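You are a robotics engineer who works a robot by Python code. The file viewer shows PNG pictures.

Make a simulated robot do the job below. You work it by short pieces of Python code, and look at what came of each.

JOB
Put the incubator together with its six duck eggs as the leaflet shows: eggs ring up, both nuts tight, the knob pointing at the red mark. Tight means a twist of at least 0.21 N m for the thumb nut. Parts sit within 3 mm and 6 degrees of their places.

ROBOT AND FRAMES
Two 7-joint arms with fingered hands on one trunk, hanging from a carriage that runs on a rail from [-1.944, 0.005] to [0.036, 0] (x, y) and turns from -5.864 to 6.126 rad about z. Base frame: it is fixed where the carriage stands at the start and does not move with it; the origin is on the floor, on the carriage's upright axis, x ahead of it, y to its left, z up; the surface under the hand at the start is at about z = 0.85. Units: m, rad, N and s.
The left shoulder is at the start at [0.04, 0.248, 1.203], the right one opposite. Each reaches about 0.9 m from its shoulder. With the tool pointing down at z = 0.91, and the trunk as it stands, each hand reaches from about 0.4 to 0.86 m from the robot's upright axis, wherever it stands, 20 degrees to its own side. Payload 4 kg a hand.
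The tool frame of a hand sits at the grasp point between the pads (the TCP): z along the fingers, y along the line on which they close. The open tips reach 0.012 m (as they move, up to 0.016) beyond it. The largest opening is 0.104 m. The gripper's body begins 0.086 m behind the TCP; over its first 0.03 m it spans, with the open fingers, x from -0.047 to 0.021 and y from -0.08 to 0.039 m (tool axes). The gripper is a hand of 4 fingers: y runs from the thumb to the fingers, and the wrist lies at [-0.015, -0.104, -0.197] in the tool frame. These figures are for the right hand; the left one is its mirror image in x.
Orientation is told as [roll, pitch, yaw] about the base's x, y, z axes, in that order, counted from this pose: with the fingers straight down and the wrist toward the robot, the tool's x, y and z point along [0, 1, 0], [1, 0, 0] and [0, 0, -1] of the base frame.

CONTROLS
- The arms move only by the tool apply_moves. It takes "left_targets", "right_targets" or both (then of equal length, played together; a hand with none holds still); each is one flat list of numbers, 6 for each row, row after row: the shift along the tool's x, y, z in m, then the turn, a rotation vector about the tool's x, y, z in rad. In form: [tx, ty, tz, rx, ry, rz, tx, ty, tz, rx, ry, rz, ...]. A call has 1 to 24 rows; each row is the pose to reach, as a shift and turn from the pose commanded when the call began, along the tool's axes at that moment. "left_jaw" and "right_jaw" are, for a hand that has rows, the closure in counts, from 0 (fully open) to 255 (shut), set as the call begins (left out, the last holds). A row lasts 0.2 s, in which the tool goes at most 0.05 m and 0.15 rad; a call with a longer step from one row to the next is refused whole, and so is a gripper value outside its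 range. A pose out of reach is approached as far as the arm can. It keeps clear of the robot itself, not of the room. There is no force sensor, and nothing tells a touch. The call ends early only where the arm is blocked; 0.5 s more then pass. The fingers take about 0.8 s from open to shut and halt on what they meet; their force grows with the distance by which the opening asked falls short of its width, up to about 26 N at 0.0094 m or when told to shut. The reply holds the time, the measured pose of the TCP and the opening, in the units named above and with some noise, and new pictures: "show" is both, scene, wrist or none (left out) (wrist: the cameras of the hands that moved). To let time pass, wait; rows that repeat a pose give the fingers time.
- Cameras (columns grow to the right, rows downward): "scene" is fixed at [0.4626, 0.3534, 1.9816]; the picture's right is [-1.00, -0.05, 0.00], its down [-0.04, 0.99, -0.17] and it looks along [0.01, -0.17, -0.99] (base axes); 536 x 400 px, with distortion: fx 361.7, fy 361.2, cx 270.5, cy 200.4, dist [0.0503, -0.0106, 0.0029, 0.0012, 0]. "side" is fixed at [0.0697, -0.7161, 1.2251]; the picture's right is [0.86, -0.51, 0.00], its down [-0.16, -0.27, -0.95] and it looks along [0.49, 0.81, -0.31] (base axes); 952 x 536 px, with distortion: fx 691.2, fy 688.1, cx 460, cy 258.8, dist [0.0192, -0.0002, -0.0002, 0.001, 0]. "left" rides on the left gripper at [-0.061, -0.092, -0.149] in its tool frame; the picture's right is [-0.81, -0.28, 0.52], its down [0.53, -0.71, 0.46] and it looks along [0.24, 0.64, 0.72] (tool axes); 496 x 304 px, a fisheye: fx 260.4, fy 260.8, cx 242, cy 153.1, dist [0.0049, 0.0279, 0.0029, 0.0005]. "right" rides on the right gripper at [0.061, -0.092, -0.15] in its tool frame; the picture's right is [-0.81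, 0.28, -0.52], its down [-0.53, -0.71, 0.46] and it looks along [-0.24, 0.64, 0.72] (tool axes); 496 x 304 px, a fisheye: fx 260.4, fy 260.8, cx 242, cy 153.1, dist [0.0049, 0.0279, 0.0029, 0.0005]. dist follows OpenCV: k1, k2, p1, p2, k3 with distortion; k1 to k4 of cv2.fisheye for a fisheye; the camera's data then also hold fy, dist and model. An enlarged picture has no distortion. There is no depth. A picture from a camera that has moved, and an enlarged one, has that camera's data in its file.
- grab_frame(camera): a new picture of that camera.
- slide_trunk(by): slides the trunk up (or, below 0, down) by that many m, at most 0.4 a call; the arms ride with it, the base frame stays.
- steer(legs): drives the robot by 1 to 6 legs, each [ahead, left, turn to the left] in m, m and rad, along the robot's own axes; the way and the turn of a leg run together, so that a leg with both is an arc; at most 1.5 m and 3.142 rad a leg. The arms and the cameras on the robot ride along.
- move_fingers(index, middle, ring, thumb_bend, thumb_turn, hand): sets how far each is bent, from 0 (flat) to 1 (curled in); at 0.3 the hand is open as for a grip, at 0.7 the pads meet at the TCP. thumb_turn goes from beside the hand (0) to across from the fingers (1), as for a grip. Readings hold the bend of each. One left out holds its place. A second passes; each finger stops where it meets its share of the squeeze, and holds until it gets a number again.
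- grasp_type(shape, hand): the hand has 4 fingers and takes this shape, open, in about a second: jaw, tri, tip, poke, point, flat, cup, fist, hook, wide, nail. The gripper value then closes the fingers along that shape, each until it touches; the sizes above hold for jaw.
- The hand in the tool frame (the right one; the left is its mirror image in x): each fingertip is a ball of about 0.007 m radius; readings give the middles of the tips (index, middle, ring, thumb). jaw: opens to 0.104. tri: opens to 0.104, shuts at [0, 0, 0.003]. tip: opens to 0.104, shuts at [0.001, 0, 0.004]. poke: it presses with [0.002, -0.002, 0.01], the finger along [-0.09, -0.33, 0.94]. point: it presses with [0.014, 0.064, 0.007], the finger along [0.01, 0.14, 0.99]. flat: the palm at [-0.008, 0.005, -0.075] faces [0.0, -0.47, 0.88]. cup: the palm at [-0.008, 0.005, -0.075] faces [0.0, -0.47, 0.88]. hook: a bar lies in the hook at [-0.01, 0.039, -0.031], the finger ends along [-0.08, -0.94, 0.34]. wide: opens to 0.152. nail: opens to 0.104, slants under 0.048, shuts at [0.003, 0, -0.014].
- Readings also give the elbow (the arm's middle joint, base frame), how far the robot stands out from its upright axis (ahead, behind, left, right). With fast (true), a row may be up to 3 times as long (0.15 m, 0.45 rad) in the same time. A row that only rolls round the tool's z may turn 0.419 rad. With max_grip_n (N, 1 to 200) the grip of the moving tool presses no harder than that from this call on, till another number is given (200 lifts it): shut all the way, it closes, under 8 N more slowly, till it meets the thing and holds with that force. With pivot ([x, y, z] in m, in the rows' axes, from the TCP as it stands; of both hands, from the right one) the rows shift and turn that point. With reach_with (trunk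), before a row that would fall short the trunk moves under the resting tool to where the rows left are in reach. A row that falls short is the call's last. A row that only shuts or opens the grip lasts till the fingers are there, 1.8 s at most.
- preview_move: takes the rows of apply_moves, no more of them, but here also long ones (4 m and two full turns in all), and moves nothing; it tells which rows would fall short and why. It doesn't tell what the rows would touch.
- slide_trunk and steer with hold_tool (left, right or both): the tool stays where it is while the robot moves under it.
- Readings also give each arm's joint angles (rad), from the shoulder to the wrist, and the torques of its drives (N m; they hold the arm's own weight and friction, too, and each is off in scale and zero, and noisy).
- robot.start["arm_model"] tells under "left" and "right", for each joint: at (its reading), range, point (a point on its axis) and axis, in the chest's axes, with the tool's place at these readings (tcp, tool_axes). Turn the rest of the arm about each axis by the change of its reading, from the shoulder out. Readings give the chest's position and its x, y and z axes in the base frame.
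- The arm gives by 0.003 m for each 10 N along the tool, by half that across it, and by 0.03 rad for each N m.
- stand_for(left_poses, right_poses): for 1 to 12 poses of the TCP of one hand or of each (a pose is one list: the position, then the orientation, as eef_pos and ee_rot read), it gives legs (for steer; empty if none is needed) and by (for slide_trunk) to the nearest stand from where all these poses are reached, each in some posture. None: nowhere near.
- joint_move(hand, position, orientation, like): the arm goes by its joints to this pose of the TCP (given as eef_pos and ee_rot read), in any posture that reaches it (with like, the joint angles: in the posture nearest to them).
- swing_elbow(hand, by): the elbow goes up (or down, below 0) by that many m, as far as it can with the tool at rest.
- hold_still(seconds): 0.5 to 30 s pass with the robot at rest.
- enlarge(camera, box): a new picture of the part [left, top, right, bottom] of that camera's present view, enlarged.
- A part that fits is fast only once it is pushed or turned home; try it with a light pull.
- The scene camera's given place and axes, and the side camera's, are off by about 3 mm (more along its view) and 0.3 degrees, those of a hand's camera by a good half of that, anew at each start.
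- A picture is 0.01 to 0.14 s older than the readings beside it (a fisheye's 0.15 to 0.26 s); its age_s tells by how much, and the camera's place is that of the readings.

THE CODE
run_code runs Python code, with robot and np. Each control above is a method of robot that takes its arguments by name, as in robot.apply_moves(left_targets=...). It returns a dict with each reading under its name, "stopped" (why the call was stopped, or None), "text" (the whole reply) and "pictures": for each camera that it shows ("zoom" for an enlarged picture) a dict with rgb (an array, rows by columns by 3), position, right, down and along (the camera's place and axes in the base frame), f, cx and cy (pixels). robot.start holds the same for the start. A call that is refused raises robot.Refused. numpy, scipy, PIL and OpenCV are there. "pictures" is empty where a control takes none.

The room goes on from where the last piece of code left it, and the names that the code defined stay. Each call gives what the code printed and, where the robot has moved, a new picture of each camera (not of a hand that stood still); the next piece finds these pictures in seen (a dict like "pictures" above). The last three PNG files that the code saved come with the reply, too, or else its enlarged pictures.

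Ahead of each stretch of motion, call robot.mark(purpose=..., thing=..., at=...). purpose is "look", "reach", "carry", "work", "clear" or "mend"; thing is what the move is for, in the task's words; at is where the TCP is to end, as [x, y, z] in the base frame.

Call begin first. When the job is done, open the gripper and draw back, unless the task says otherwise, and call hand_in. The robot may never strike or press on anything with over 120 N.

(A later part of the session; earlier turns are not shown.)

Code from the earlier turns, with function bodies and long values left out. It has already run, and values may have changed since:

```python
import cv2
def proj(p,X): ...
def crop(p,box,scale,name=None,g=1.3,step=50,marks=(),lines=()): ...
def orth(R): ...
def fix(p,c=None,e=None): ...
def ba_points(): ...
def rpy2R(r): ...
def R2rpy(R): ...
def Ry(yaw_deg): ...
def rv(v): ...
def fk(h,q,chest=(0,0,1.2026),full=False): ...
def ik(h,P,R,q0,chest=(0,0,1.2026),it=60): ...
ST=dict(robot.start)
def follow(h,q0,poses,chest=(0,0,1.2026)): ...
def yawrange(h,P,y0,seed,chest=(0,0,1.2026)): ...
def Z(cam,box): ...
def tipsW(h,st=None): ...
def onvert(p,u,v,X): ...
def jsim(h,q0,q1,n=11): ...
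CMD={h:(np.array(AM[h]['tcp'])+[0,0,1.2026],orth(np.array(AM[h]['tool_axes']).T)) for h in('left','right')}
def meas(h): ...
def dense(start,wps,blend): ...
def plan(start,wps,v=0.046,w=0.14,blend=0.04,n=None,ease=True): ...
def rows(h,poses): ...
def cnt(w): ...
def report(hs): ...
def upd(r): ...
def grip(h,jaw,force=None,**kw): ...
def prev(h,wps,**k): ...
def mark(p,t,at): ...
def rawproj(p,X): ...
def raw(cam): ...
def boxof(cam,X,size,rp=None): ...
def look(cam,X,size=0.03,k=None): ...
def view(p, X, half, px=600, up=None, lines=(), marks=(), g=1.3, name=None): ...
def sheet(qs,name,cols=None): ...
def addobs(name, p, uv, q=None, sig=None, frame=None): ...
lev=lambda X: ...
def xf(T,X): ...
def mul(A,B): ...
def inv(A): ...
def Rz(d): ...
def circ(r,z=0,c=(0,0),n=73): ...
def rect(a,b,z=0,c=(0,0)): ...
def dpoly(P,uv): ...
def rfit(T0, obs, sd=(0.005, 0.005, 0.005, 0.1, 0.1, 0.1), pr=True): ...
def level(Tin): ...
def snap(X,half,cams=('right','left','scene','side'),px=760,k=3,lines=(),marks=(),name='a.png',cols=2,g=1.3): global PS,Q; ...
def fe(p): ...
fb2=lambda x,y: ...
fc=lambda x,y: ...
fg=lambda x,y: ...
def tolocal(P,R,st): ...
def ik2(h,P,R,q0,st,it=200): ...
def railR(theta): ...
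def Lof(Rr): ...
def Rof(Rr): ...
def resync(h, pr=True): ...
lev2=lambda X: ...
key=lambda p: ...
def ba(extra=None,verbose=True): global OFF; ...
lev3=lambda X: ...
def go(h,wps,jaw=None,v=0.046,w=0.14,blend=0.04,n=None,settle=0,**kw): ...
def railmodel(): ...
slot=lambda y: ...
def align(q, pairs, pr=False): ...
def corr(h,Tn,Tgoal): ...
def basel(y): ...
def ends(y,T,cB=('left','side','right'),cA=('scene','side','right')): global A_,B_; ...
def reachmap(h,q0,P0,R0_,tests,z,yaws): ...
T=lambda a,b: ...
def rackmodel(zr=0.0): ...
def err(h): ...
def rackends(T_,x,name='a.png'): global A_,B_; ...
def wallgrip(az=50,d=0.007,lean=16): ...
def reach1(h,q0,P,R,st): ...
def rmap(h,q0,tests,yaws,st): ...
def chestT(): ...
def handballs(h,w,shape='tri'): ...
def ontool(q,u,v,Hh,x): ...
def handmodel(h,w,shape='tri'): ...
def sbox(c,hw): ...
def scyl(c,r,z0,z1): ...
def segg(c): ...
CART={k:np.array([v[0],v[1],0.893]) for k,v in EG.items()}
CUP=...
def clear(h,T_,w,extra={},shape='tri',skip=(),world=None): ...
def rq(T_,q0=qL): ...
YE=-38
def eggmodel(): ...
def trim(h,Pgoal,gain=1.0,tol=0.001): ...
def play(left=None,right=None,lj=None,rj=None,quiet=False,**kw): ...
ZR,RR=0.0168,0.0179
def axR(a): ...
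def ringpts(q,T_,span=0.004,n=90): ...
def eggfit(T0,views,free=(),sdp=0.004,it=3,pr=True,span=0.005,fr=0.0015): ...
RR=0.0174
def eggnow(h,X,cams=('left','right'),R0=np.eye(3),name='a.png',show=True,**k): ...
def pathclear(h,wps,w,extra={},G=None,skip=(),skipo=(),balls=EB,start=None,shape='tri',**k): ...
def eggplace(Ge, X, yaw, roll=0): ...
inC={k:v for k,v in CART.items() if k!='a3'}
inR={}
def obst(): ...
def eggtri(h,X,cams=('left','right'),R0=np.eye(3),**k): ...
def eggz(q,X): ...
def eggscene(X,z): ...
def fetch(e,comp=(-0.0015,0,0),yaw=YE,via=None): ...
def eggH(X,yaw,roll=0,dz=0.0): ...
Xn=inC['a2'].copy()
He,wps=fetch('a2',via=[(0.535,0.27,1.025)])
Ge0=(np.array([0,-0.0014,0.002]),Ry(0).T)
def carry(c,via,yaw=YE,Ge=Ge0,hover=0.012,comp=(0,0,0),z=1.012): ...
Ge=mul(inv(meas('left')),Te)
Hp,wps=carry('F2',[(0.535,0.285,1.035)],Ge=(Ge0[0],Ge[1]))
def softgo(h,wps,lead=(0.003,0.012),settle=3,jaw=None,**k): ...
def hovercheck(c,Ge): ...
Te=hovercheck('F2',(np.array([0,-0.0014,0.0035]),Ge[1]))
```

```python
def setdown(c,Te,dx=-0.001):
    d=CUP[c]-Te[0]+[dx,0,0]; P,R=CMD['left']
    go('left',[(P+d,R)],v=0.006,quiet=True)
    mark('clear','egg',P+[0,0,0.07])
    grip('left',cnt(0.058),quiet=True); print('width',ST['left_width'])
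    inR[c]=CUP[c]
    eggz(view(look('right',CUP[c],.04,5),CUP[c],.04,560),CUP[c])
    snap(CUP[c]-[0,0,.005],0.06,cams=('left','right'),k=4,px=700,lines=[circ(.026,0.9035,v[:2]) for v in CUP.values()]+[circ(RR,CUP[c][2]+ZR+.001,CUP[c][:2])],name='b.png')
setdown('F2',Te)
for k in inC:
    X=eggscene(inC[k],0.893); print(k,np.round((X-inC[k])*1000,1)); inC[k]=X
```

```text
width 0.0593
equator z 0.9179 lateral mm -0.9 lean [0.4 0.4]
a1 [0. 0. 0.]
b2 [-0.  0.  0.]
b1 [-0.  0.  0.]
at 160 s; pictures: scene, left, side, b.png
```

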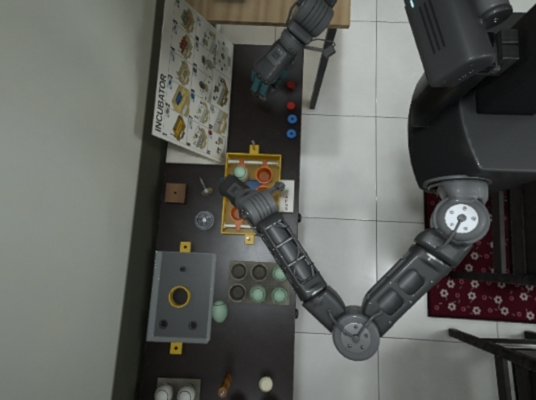

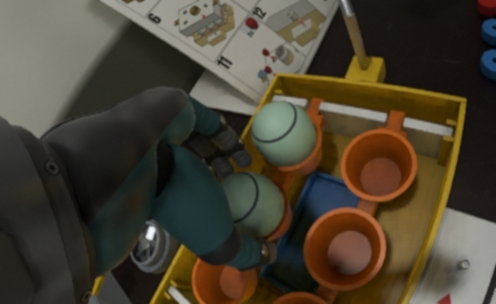

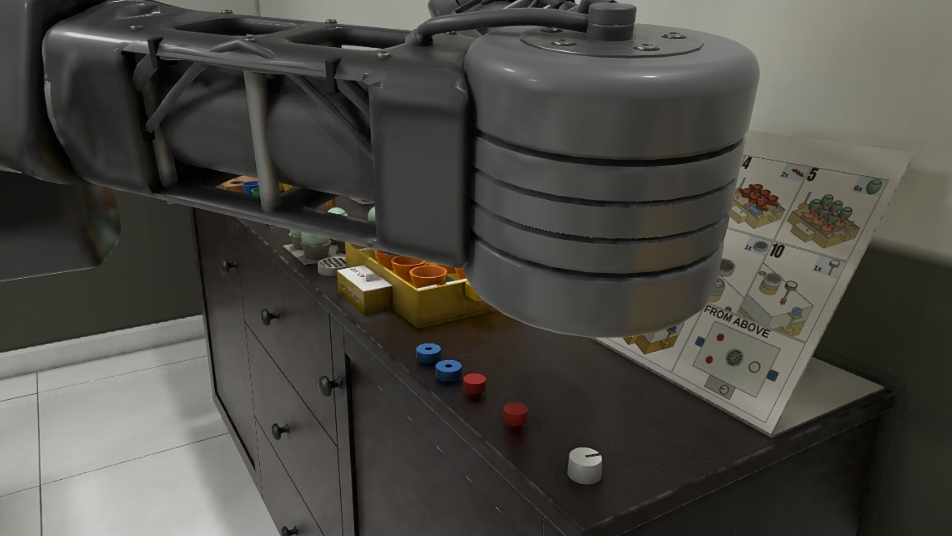

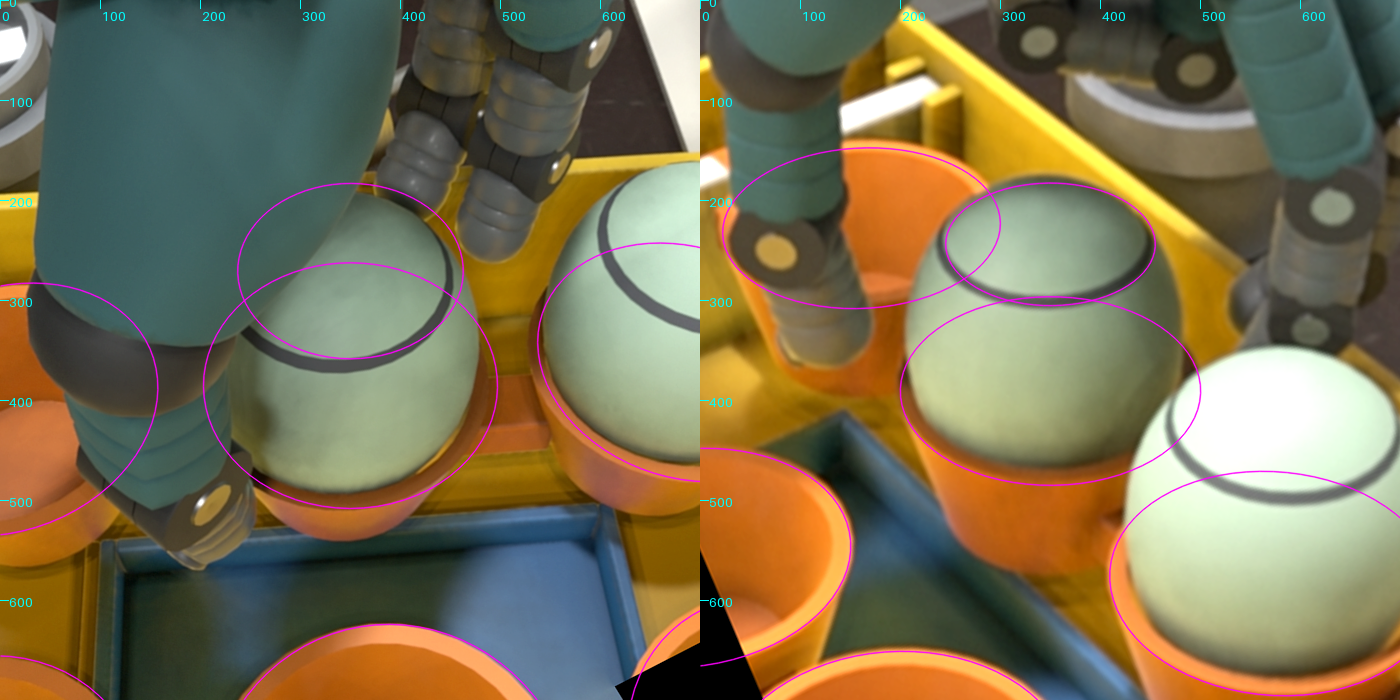

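```python
def pick(e,via,comp=(-0.002,-0.0016,0.0015)):
    Xn=inC[e].copy(); He,wps=fetch(e,comp=comp,via=via)
    mark('reach','egg',He[0])
    go('left',wps,v=0.044,blend=0.035,settle=1,quiet=True)
    print('err',np.round(err('left')*1000,1))
    trim('left',He[0],gain=0.7,tol=0.0018)
    grip('left',255,8,quiet=True); print('width',ST['left_width'],ST['left_fingertips'],ST['left_joint angles'])
    assert 0.036<ST['left_width']<0.044
    Te=eggnow('left',Xn); return mul(inv(meas('left')),Te)
Ge=pick('b2',[(0.535,0.29,1.025)])
Hp,wps=carry('F3',[(0.56,0.30,1.03)],Ge=(Ge0[0],Ge[1]),comp=(0.0012,0.001,0))
mark('carry','egg',Hp[0])
softgo('left',wps,v=0.044,blend=0.04)
Te=hovercheck('F3',(np.array([0,-0.0014,0.0035]),Ge[1]))
```

```text
clear hand (4.8, 'F2', 0) load None of 48
err [ 0.8  0.9 -0.3]
trim [-1.2 -0.7  1.2] -> [-0.4 -1.4  0.8]
width 0.0406 [[-0.0097, 0.0258, 0.0042], [0.0093, 0.0273, 0.0039], [0.0253, -0.0069, -0.0574], [0.0, -0.0291, 0.0027]] [1.056, 1.59, -1.354, 1.826, 1.881, -0.712, -0.634]
egg [0.5004 0.4476 0.8929] axis lean x,y deg [-0.1  0.1] z 1.0 n {'left': 39, 'right': 41} med 0.04 offs [ 0.   0.  -0.1 -0.7]
clear hand (10.3, 'F2', 43) load (14.5, 'b1', 0) of 44
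left t 168.1 P [0.5734 0.2105 0.93  ] rpy [  0.    0.2 -37.9] err mm [-0.3  0.2 -1.7] deg [-0.01  0.02  0.07] w 0.0386 q [1.218, 1.087, -1.367, 1.923, 1.258, -0.89, 0.204]
   tips [[-0.0097, 0.0258, 0.0042], [0.0082, 0.0262, 0.0041], [0.0254, -0.0047, -0.0654], [0.0, -0.0291, 0.0027]] bend [0.55, 0.55, 1.0, 0.55, 1.0] tq [13.53, 2.37, 9.72, 1.12, 0.02, 0.68, 0.0]
egg [0.5723 0.2111 0.9261] axis lean x,y deg [1.8 0.4] z 1.0 n {'left': 36, 'right': 39} med 0.02 offs [ 0.   0.3  0.3 -0.3]
equator z 0.9165 lateral mm 0.0 lean [0. 0.]
by readings [ 0.9  1.2 10. ] by cameras [0.9 0.9 9.6]
at 168 s; pictures: scene, left, side, a.png, b.png
```

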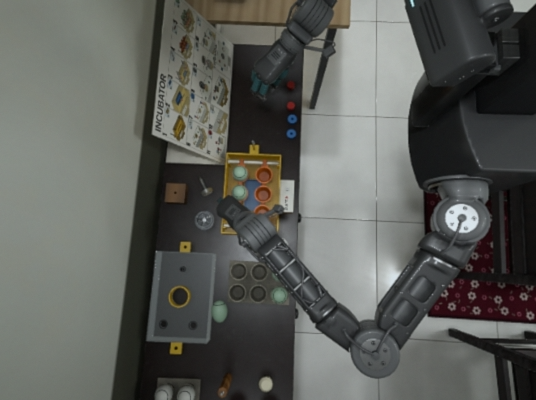

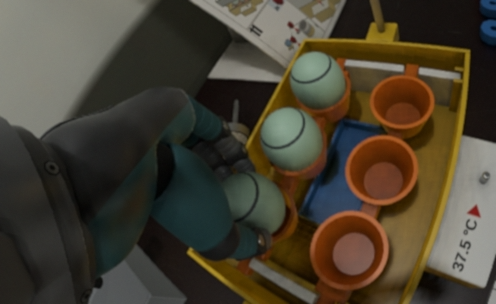

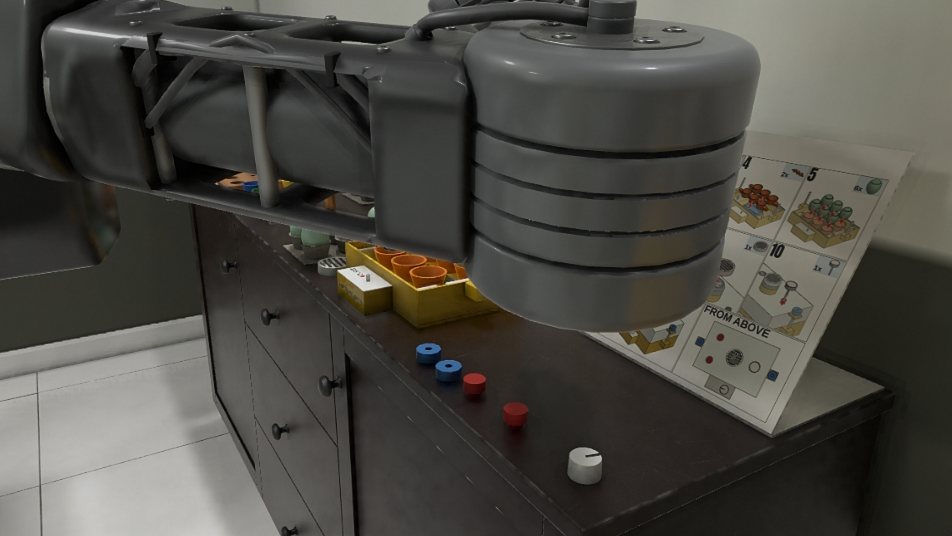

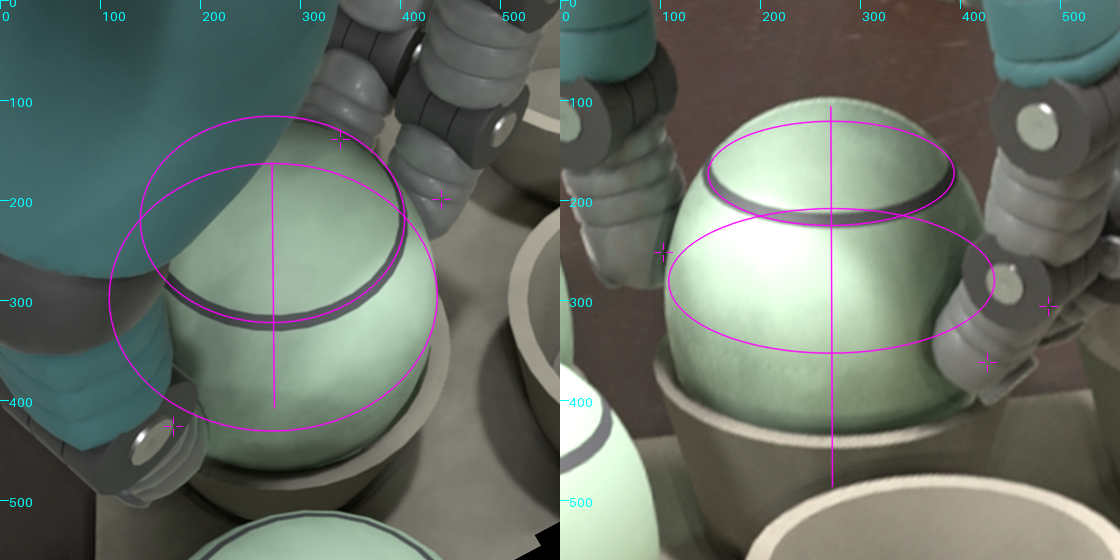

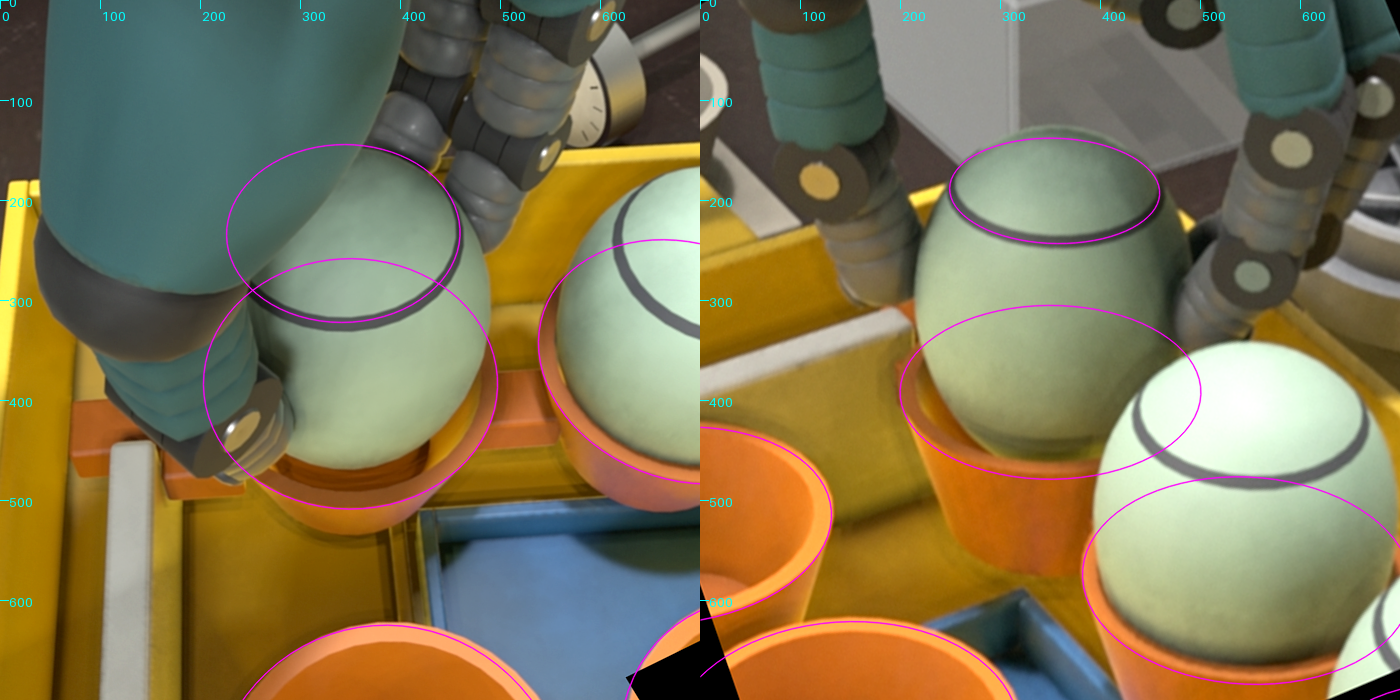

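```python
def setdown(c,Te,dx=-0.0005,w=0.058):
    Tg=(CUP[c]+[dx,0,0],axR(Te[1][:,2]).T@Te[1]); N=mul(mul(Tg,inv(Te)),CMD['left']); P=N[0]
    go('left',[N],v=0.006,quiet=True)
    mark('clear','egg',P+[0,0,0.07])
    grip('left',cnt(w),quiet=True); print('width',ST['left_width'])
    inR[c]=CUP[c]
    Y=eggz(view(look('right',CUP[c],.04,5),CUP[c],.04,560),CUP[c])
    snap(CUP[c]-[0,0,.005],0.06,cams=('left','right'),k=4,px=700,lines=[circ(.026,0.9035,v[:2]) for v in CUP.values()]+[circ(RR,CUP[c][2]+ZR+.001,CUP[c][:2])],name='c.png')
    return Y
Y=setdown('F3',Te)
assert abs(Y[2]-ZR-0.918)<0.002
for k in inC:
    X=eggscene(inC[k],0.893); print(k,np.round((X-inC[k])*1000,1)); inC[k]=X
Ge=pick('a1',[(0.53,0.28,1.025)],comp=(-0.0015,-0.0012,0.001))
Hp,wps=carry('N1',[(0.465,0.27,1.015)],Ge=(Ge0[0],Ge[1]),comp=(0.001,0.001,0))
mark('carry','egg',Hp[0])
softgo('left',wps,v=0.044,blend=0.04)
Te=hovercheck('N1',(np.array([0,-0.0014,0.0035]),Ge[1]))
```

```text
width 0.0585
equator z 0.9188 lateral mm 0.2 lean [0.2 0.4]
hidden 24
a1 [0. 0. 0.]
b1 [-0. -0.  0.]
clear hand (5.0, 'it', 39) load None of 40
err [-1.  -1.1 -3.3]
trim [-2.5 -2.3 -2.3] -> [ 0.8 -1.8  1.1]
width 0.0369 [[-0.0092, 0.0246, 0.005], [0.0092, 0.0246, 0.0041], [0.0246, -0.0066, -0.0605], [0.0003, -0.0296, 0.0035]] [1.094, 1.723, -1.459, 2.143, 1.655, -0.606, -0.358]
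egg [0.4392 0.3847 0.8933] axis lean x,y deg [ 1.4 -1.1] z 0.999 n {'left': 36, 'right': 42} med 0.02 offs [ 0.   0.   0.1 -0.4]
clear hand (14.5, 'F1', 47) load (15.5, 'b1', 0) of 48
left t 178.7 P [0.501  0.0897 0.9301] rpy [  0.2  -2.  -37.8] err mm [-0.4 -0.7 -1.6] deg [ 0.11 -0.03  0.25] w 0.0366 q [1.187, 0.927, -1.396, 2.175, 0.897, -1.028, 0.674]
   tips [[-0.0092, 0.0246, 0.005], [0.0092, 0.0246, 0.0041], [0.0241, -0.0052, -0.065], [0.0003, -0.0296, 0.0035]] bend [0.56, 0.56, 1.0, 0.54, 1.0] tq [13.08, 1.6, 8.27, 2.03, -0.31, 0.62, -0.04]
egg [0.5032 0.093  0.9271] axis lean x,y deg [0.8 1. ] z 1.0 n {'left': 35, 'right': 41} med 0.03 offs [-0.4 -1.  -0.6  0.9]
equator z 0.9165 lateral mm 0.0 lean [0. 0.]
by readings [ 0.6  0.3 10.1] by cameras [ 3.8  2.8 10.6]
at 179 s; pictures: scene, left, side, c.png, a.png, b.png
```

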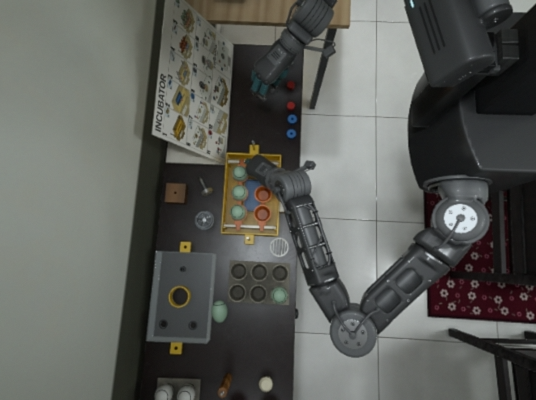

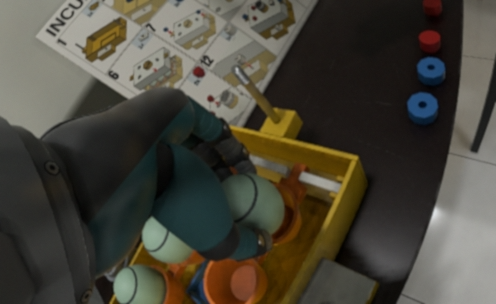

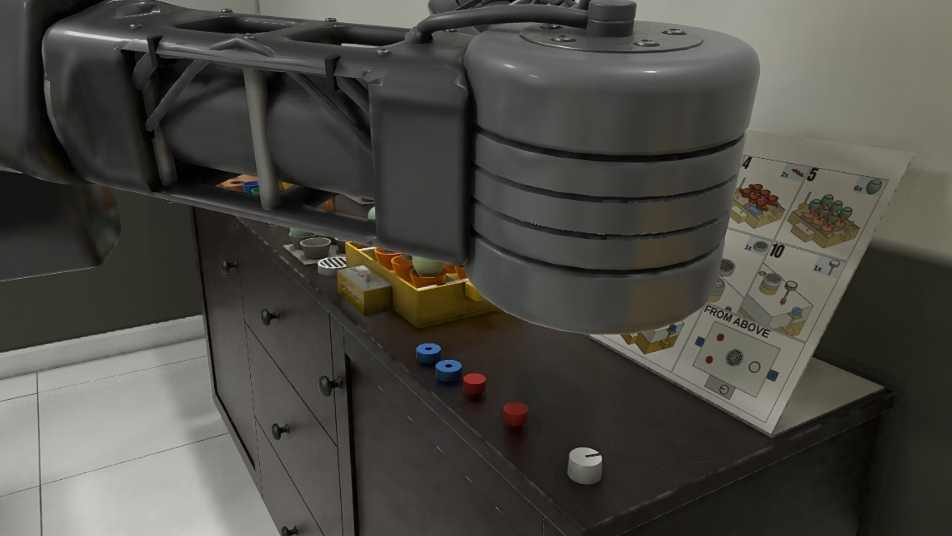

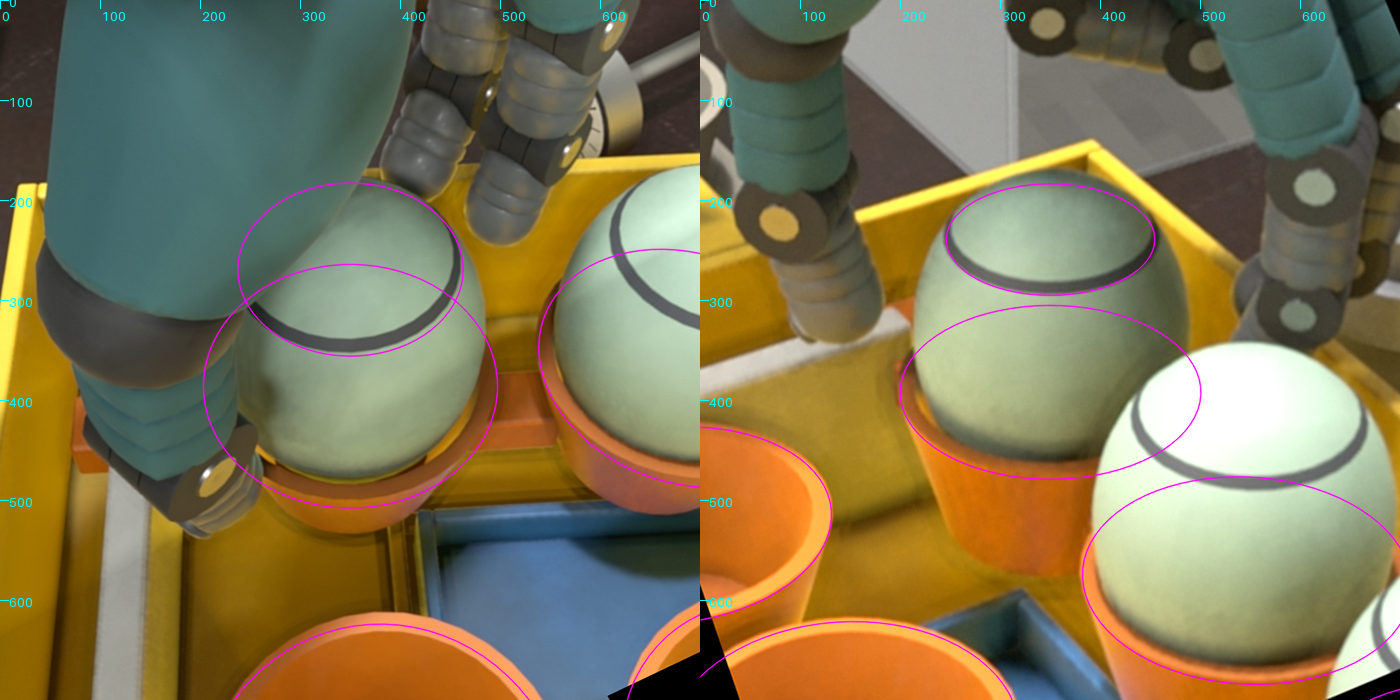

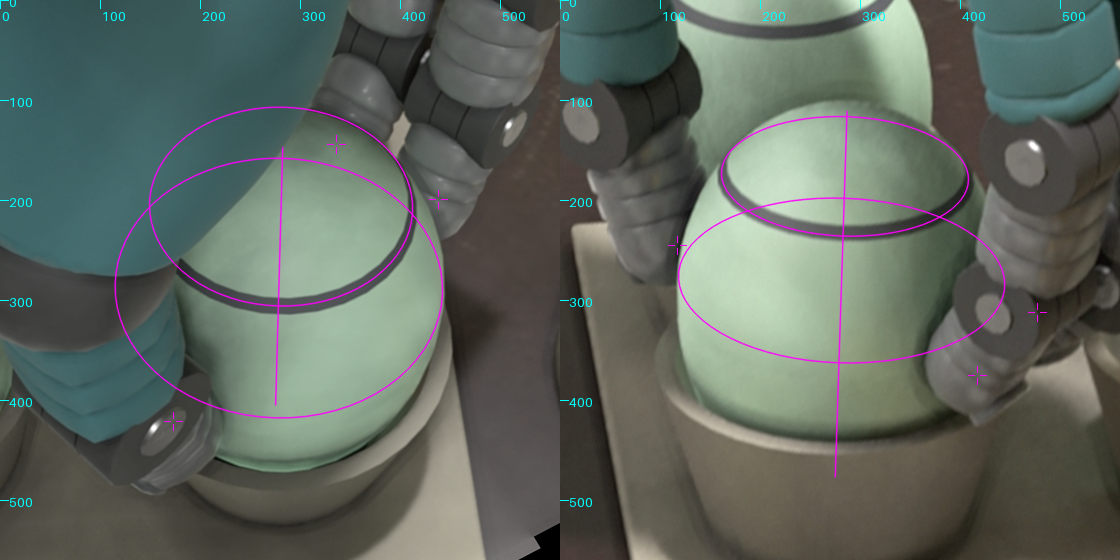

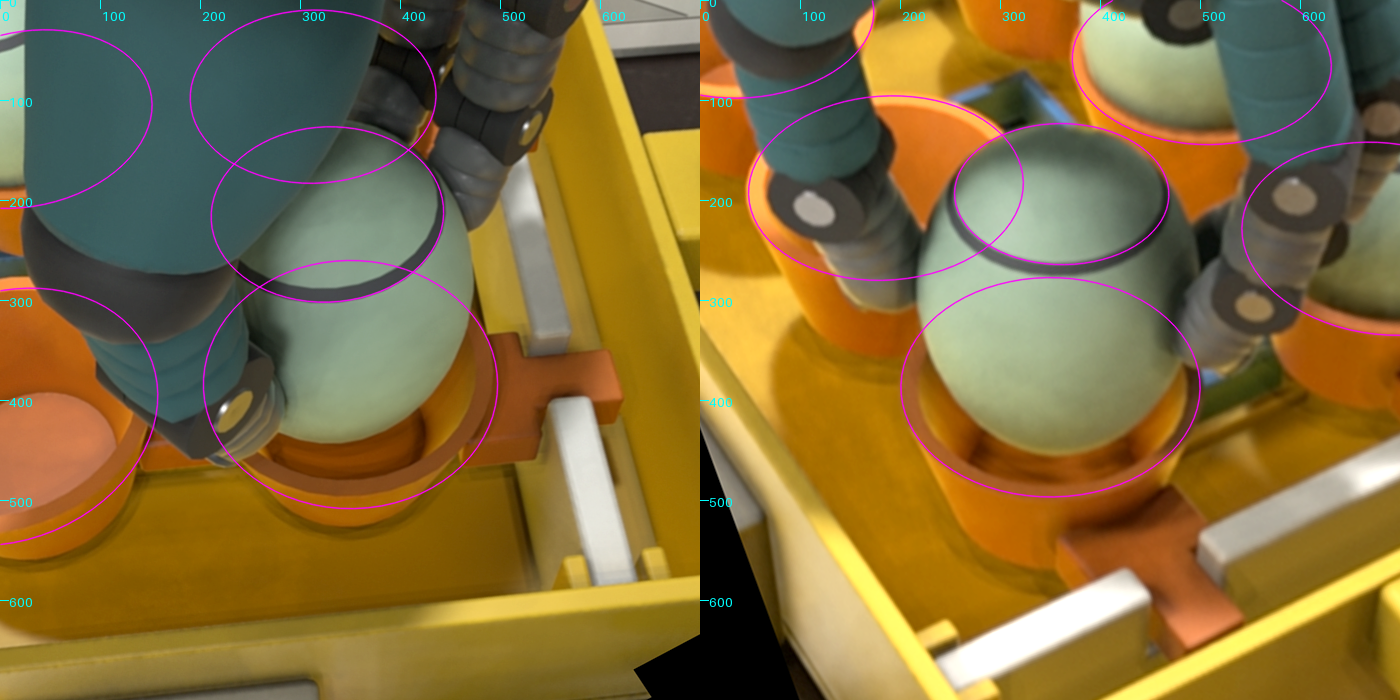

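```python
def shiftv(q,du,dv): return dict(q,cx=q['cx']+du,cy=q['cy']+dv)
V={'left':shiftv(Q['left'],-5,-13),'right':Q['right']}
Te=eggfit(Te,V,free=('left','right'),fr=0.0004); print(Te[0]-CUP['N1'])
```

```text
egg [0.5023 0.0925 0.9266] axis lean x,y deg [0.8 1.3] z 1.0 n {'left': 35, 'right': 41} med 0.02 offs [-0. -0. -0.  0.]
[0.0029 0.0023 0.0101]
at 179 s; pictures: none, as the robot has not moved
```

```python
Y=setdown('N1',Te,dx=0)
assert abs(Y[2]-ZR-0.918)<0.002
for k in inC:
    X=eggscene(inC[k],0.893); print(k,np.round((X-inC[k])*1000,1)); inC[k]=X
```

```text
width 0.0584
equator z 0.9165 lateral mm -0.8 lean [0.7 0.8]
b1 [-0.  0.  0.]
at 181 s; pictures: scene, left, side, c.png
```

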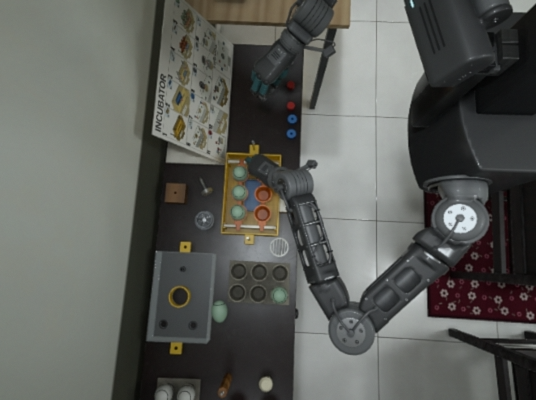

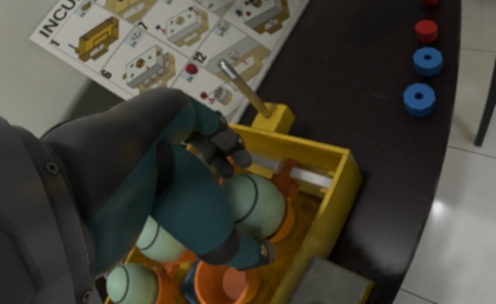

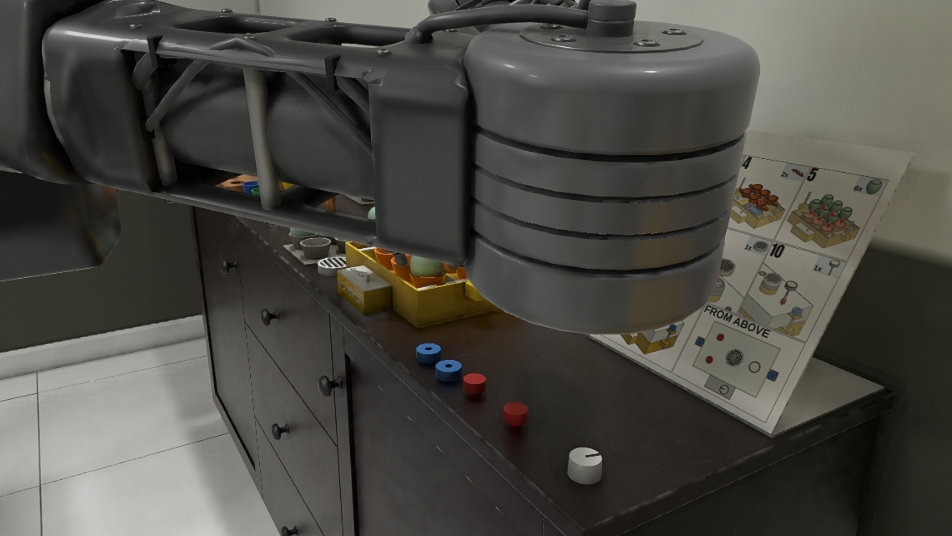

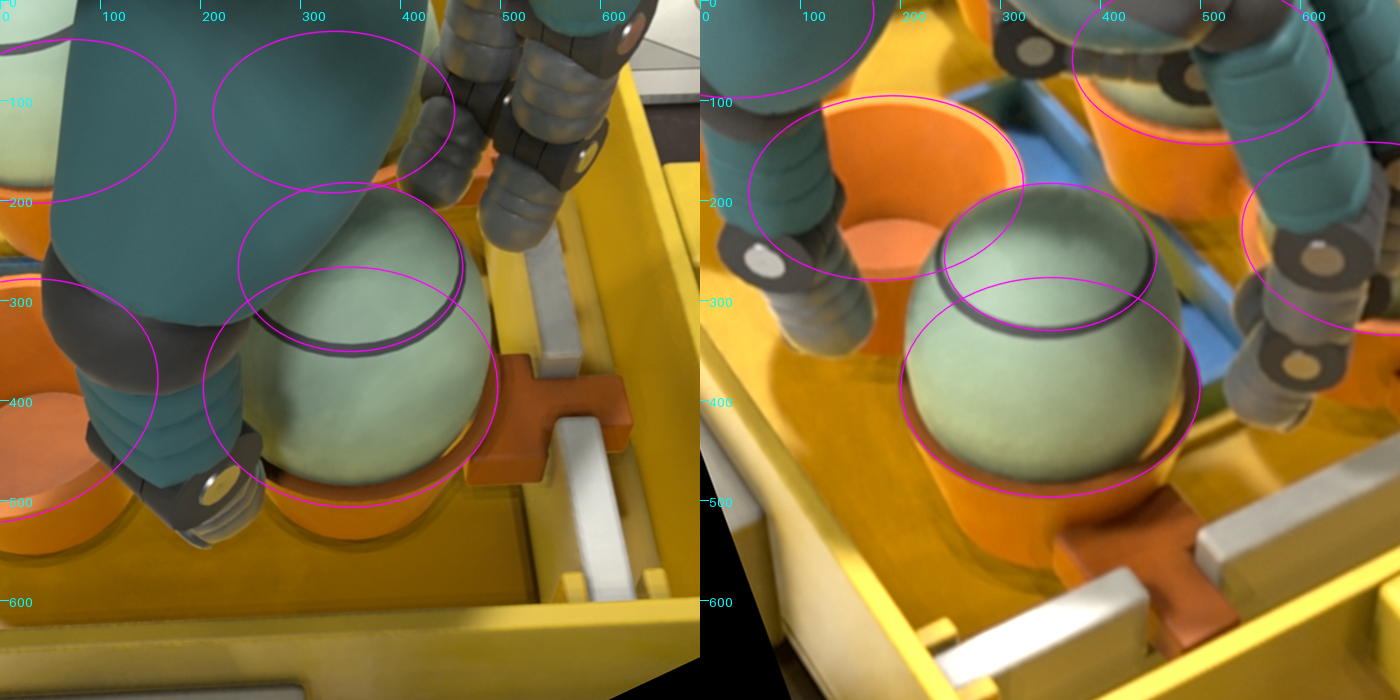

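```python
Ge=pick('b1',[(0.47,0.28,1.015)],comp=(0,0,0.002))
print([(y,clear('left',eggH(CUP['N2'],y),0.056,obst(),skip=('base',))) for y in(-42,-38,-34,-30)])
Hp,wps=carry('N2',[(0.465,0.29,1.012)],Ge=(Ge0[0],Ge[1]),comp=(0,0,0),yaw=-36)
mark('carry','egg',Hp[0])
softgo('left',wps,v=0.044,blend=0.04)
Te=hovercheck('N2',(np.array([0,-0.0014,0.0035]),Ge[1]))
```

```text
clear hand (4.5, 'it', 52) load None of 53
err [-0.7  0.9  0.9]
trim [-0.7  0.9  2.9] -> [0.8 0.6 1.8]
width 0.0391 [[-0.0092, 0.0268, 0.0043], [0.0094, 0.0242, 0.0039], [0.0252, -0.0072, -0.0613], [-0.0006, -0.0285, 0.0028]] [1.101, 1.77, -1.466, 2.0, 1.92, -0.649, -0.677]
egg [0.4383 0.4468 0.893 ] axis lean x,y deg [ 0.4 -0.8] z 1.0 n {'left': 38, 'right': 42} med 0.03 offs [ 0.   0.   0.4 -1.1]
[(-42, (4.0, 'N1')), (-38, (6.5, 'N1')), (-34, (7.5, 'F2')), (-30, (5.7, 'F2'))]
clear hand (10.0, 'N1', 48) load (14.2, 'table', 0) of 49
left t 189.9 P [0.5024 0.1484 0.9314] rpy [ -0.6  -0.7 -35.8] err mm [ 1.9 -1.  -0.3] deg [-0.11  0.09  0.24] w 0.0381 q [1.178, 1.089, -1.374, 2.201, 1.002, -0.974, 0.578]
   tips [[-0.0092, 0.0268, 0.0043], [0.0094, 0.0242, 0.0039], [0.0256, -0.0042, -0.065], [-0.0003, -0.0297, 0.0027]] bend [0.55, 0.56, 1.0, 0.55, 1.0] tq [11.92, 2.03, 8.31, 1.83, -0.2, 0.72, -0.05]
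egg [0.5003 0.1487 0.9274] axis lean x,y deg [-0.5 -0.2] z 1.0 n {'left': 38, 'right': 43} med 0.03 offs [-0.  -0.1 -0.1  0. ]
equator z 0.9165 lateral mm -0.1 lean [-0.3  0.1]
by readings [ 1.9 -1.  11.4] by cameras [ 0.9 -1.5 10.9]
at 190 s; pictures: scene, left, side, a.png, b.png
```

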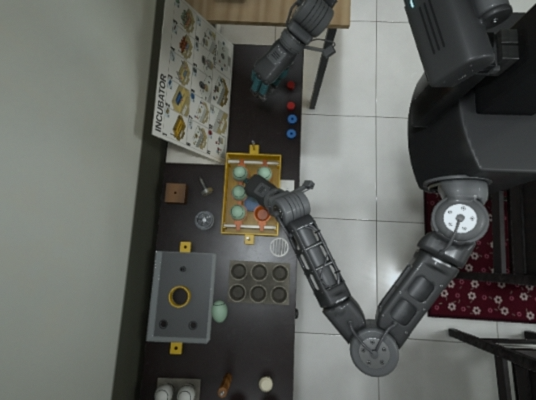

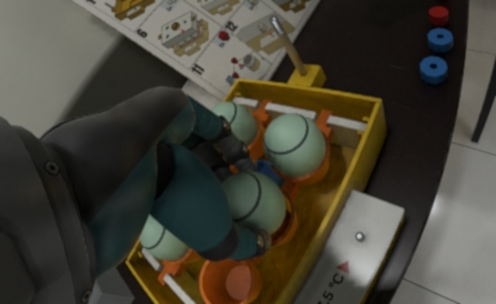

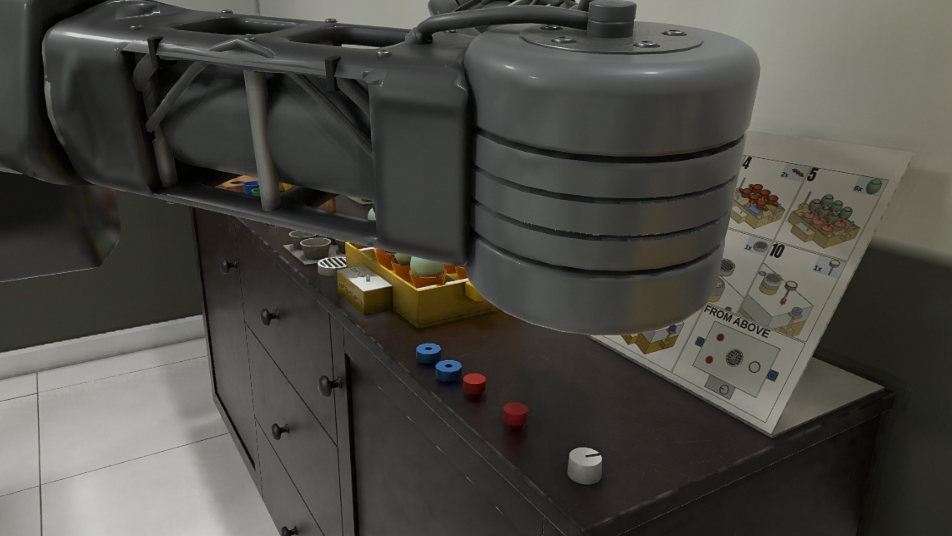

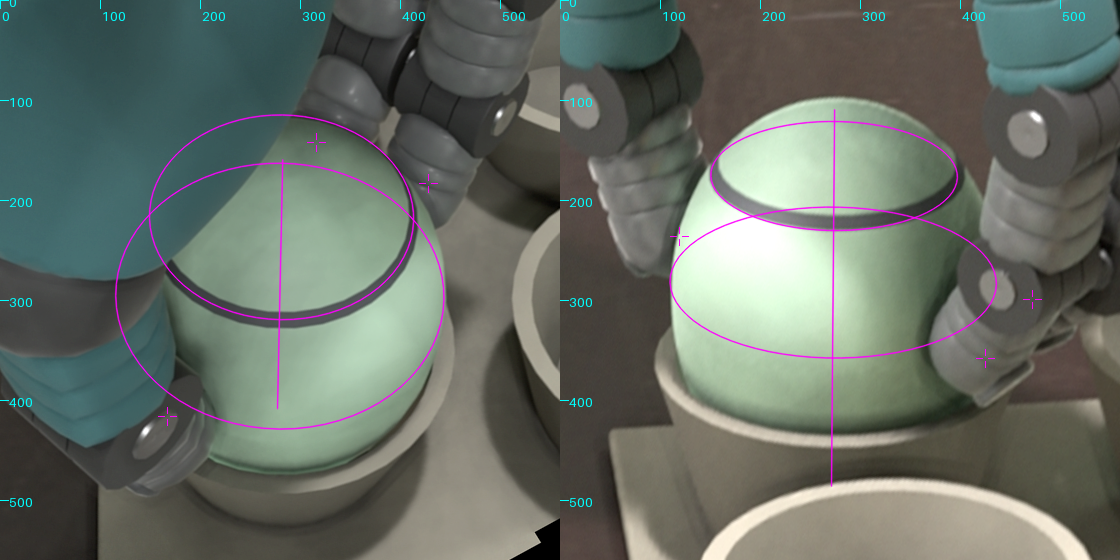

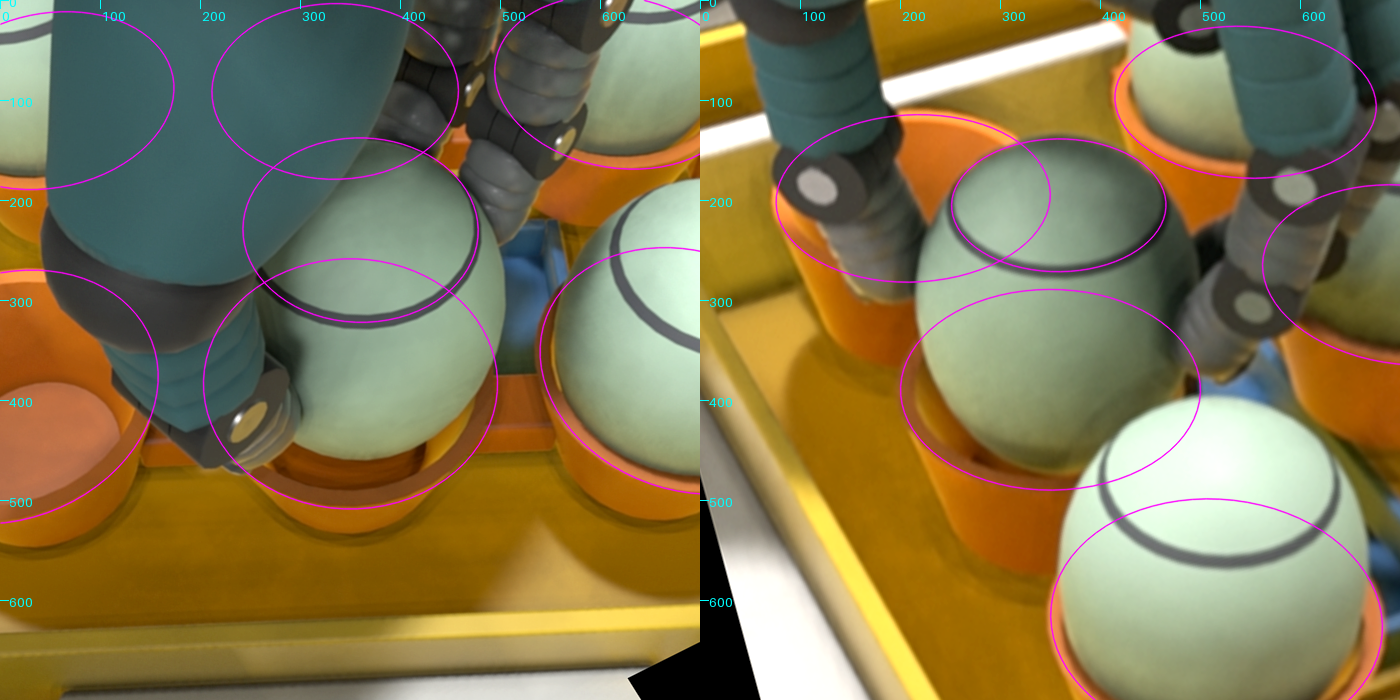

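```python
Y=setdown('N2',Te,dx=0,w=0.056)
Xl=np.array([0.6137,0.4997,0.8733]); a0=np.array([np.sin(np.radians(7)),-np.cos(np.radians(7)),0.0])
V={c:view(look(c,Xl,.045,6 if c=='right' else None),Xl,.045,700) for c in('scene','right')}
Tl=eggfit((Xl,axR(a0)),V,free=('right',))
def eggout(T_,q,ztop=.027,zbot=.0345):
    # the silhouette of the egg as seen from q
    th=np.linspace(0,np.pi,40); ph=np.linspace(0,2*np.pi,60)
    P=np.array([[.0233*np.sin(t)*np.cos(p),.0233*np.sin(t)*np.sin(p),np.cos(t)*(ztop if t<np.pi/2 else zbot)] for t in th for p in ph]); X=xf(T_,P)
    uv=proj(q,X); hull=cv2.convexHull(uv.astype(np.float32),returnPoints=False)[:,0]; return X[np.r_[hull,hull[0]]]
sheet([dict(q,img=crop(q,[0,0,700,700],1,None,g=1.3,step=100,lines=[xf(Tl,circ(RR,ZR)),eggout(Tl,q),rect(.085,.125,.85,(.7228,.4595)),rect(.085,.125,.9065,(.7228,.4595))])) for q in V.values()],'a.png',2)
```

```text
width 0.0563
equator z 0.9171 lateral mm -1.2 lean [1.3 0.8]
egg [0.6122 0.4987 0.8729] axis lean x,y deg [  8.3 -81.7] z 0.013 n {'scene': 40, 'right': 0} med 0.27 offs [ 0. -0.  0.  0.]
at 192 s; pictures: scene, left, side, c.png, a.png
```

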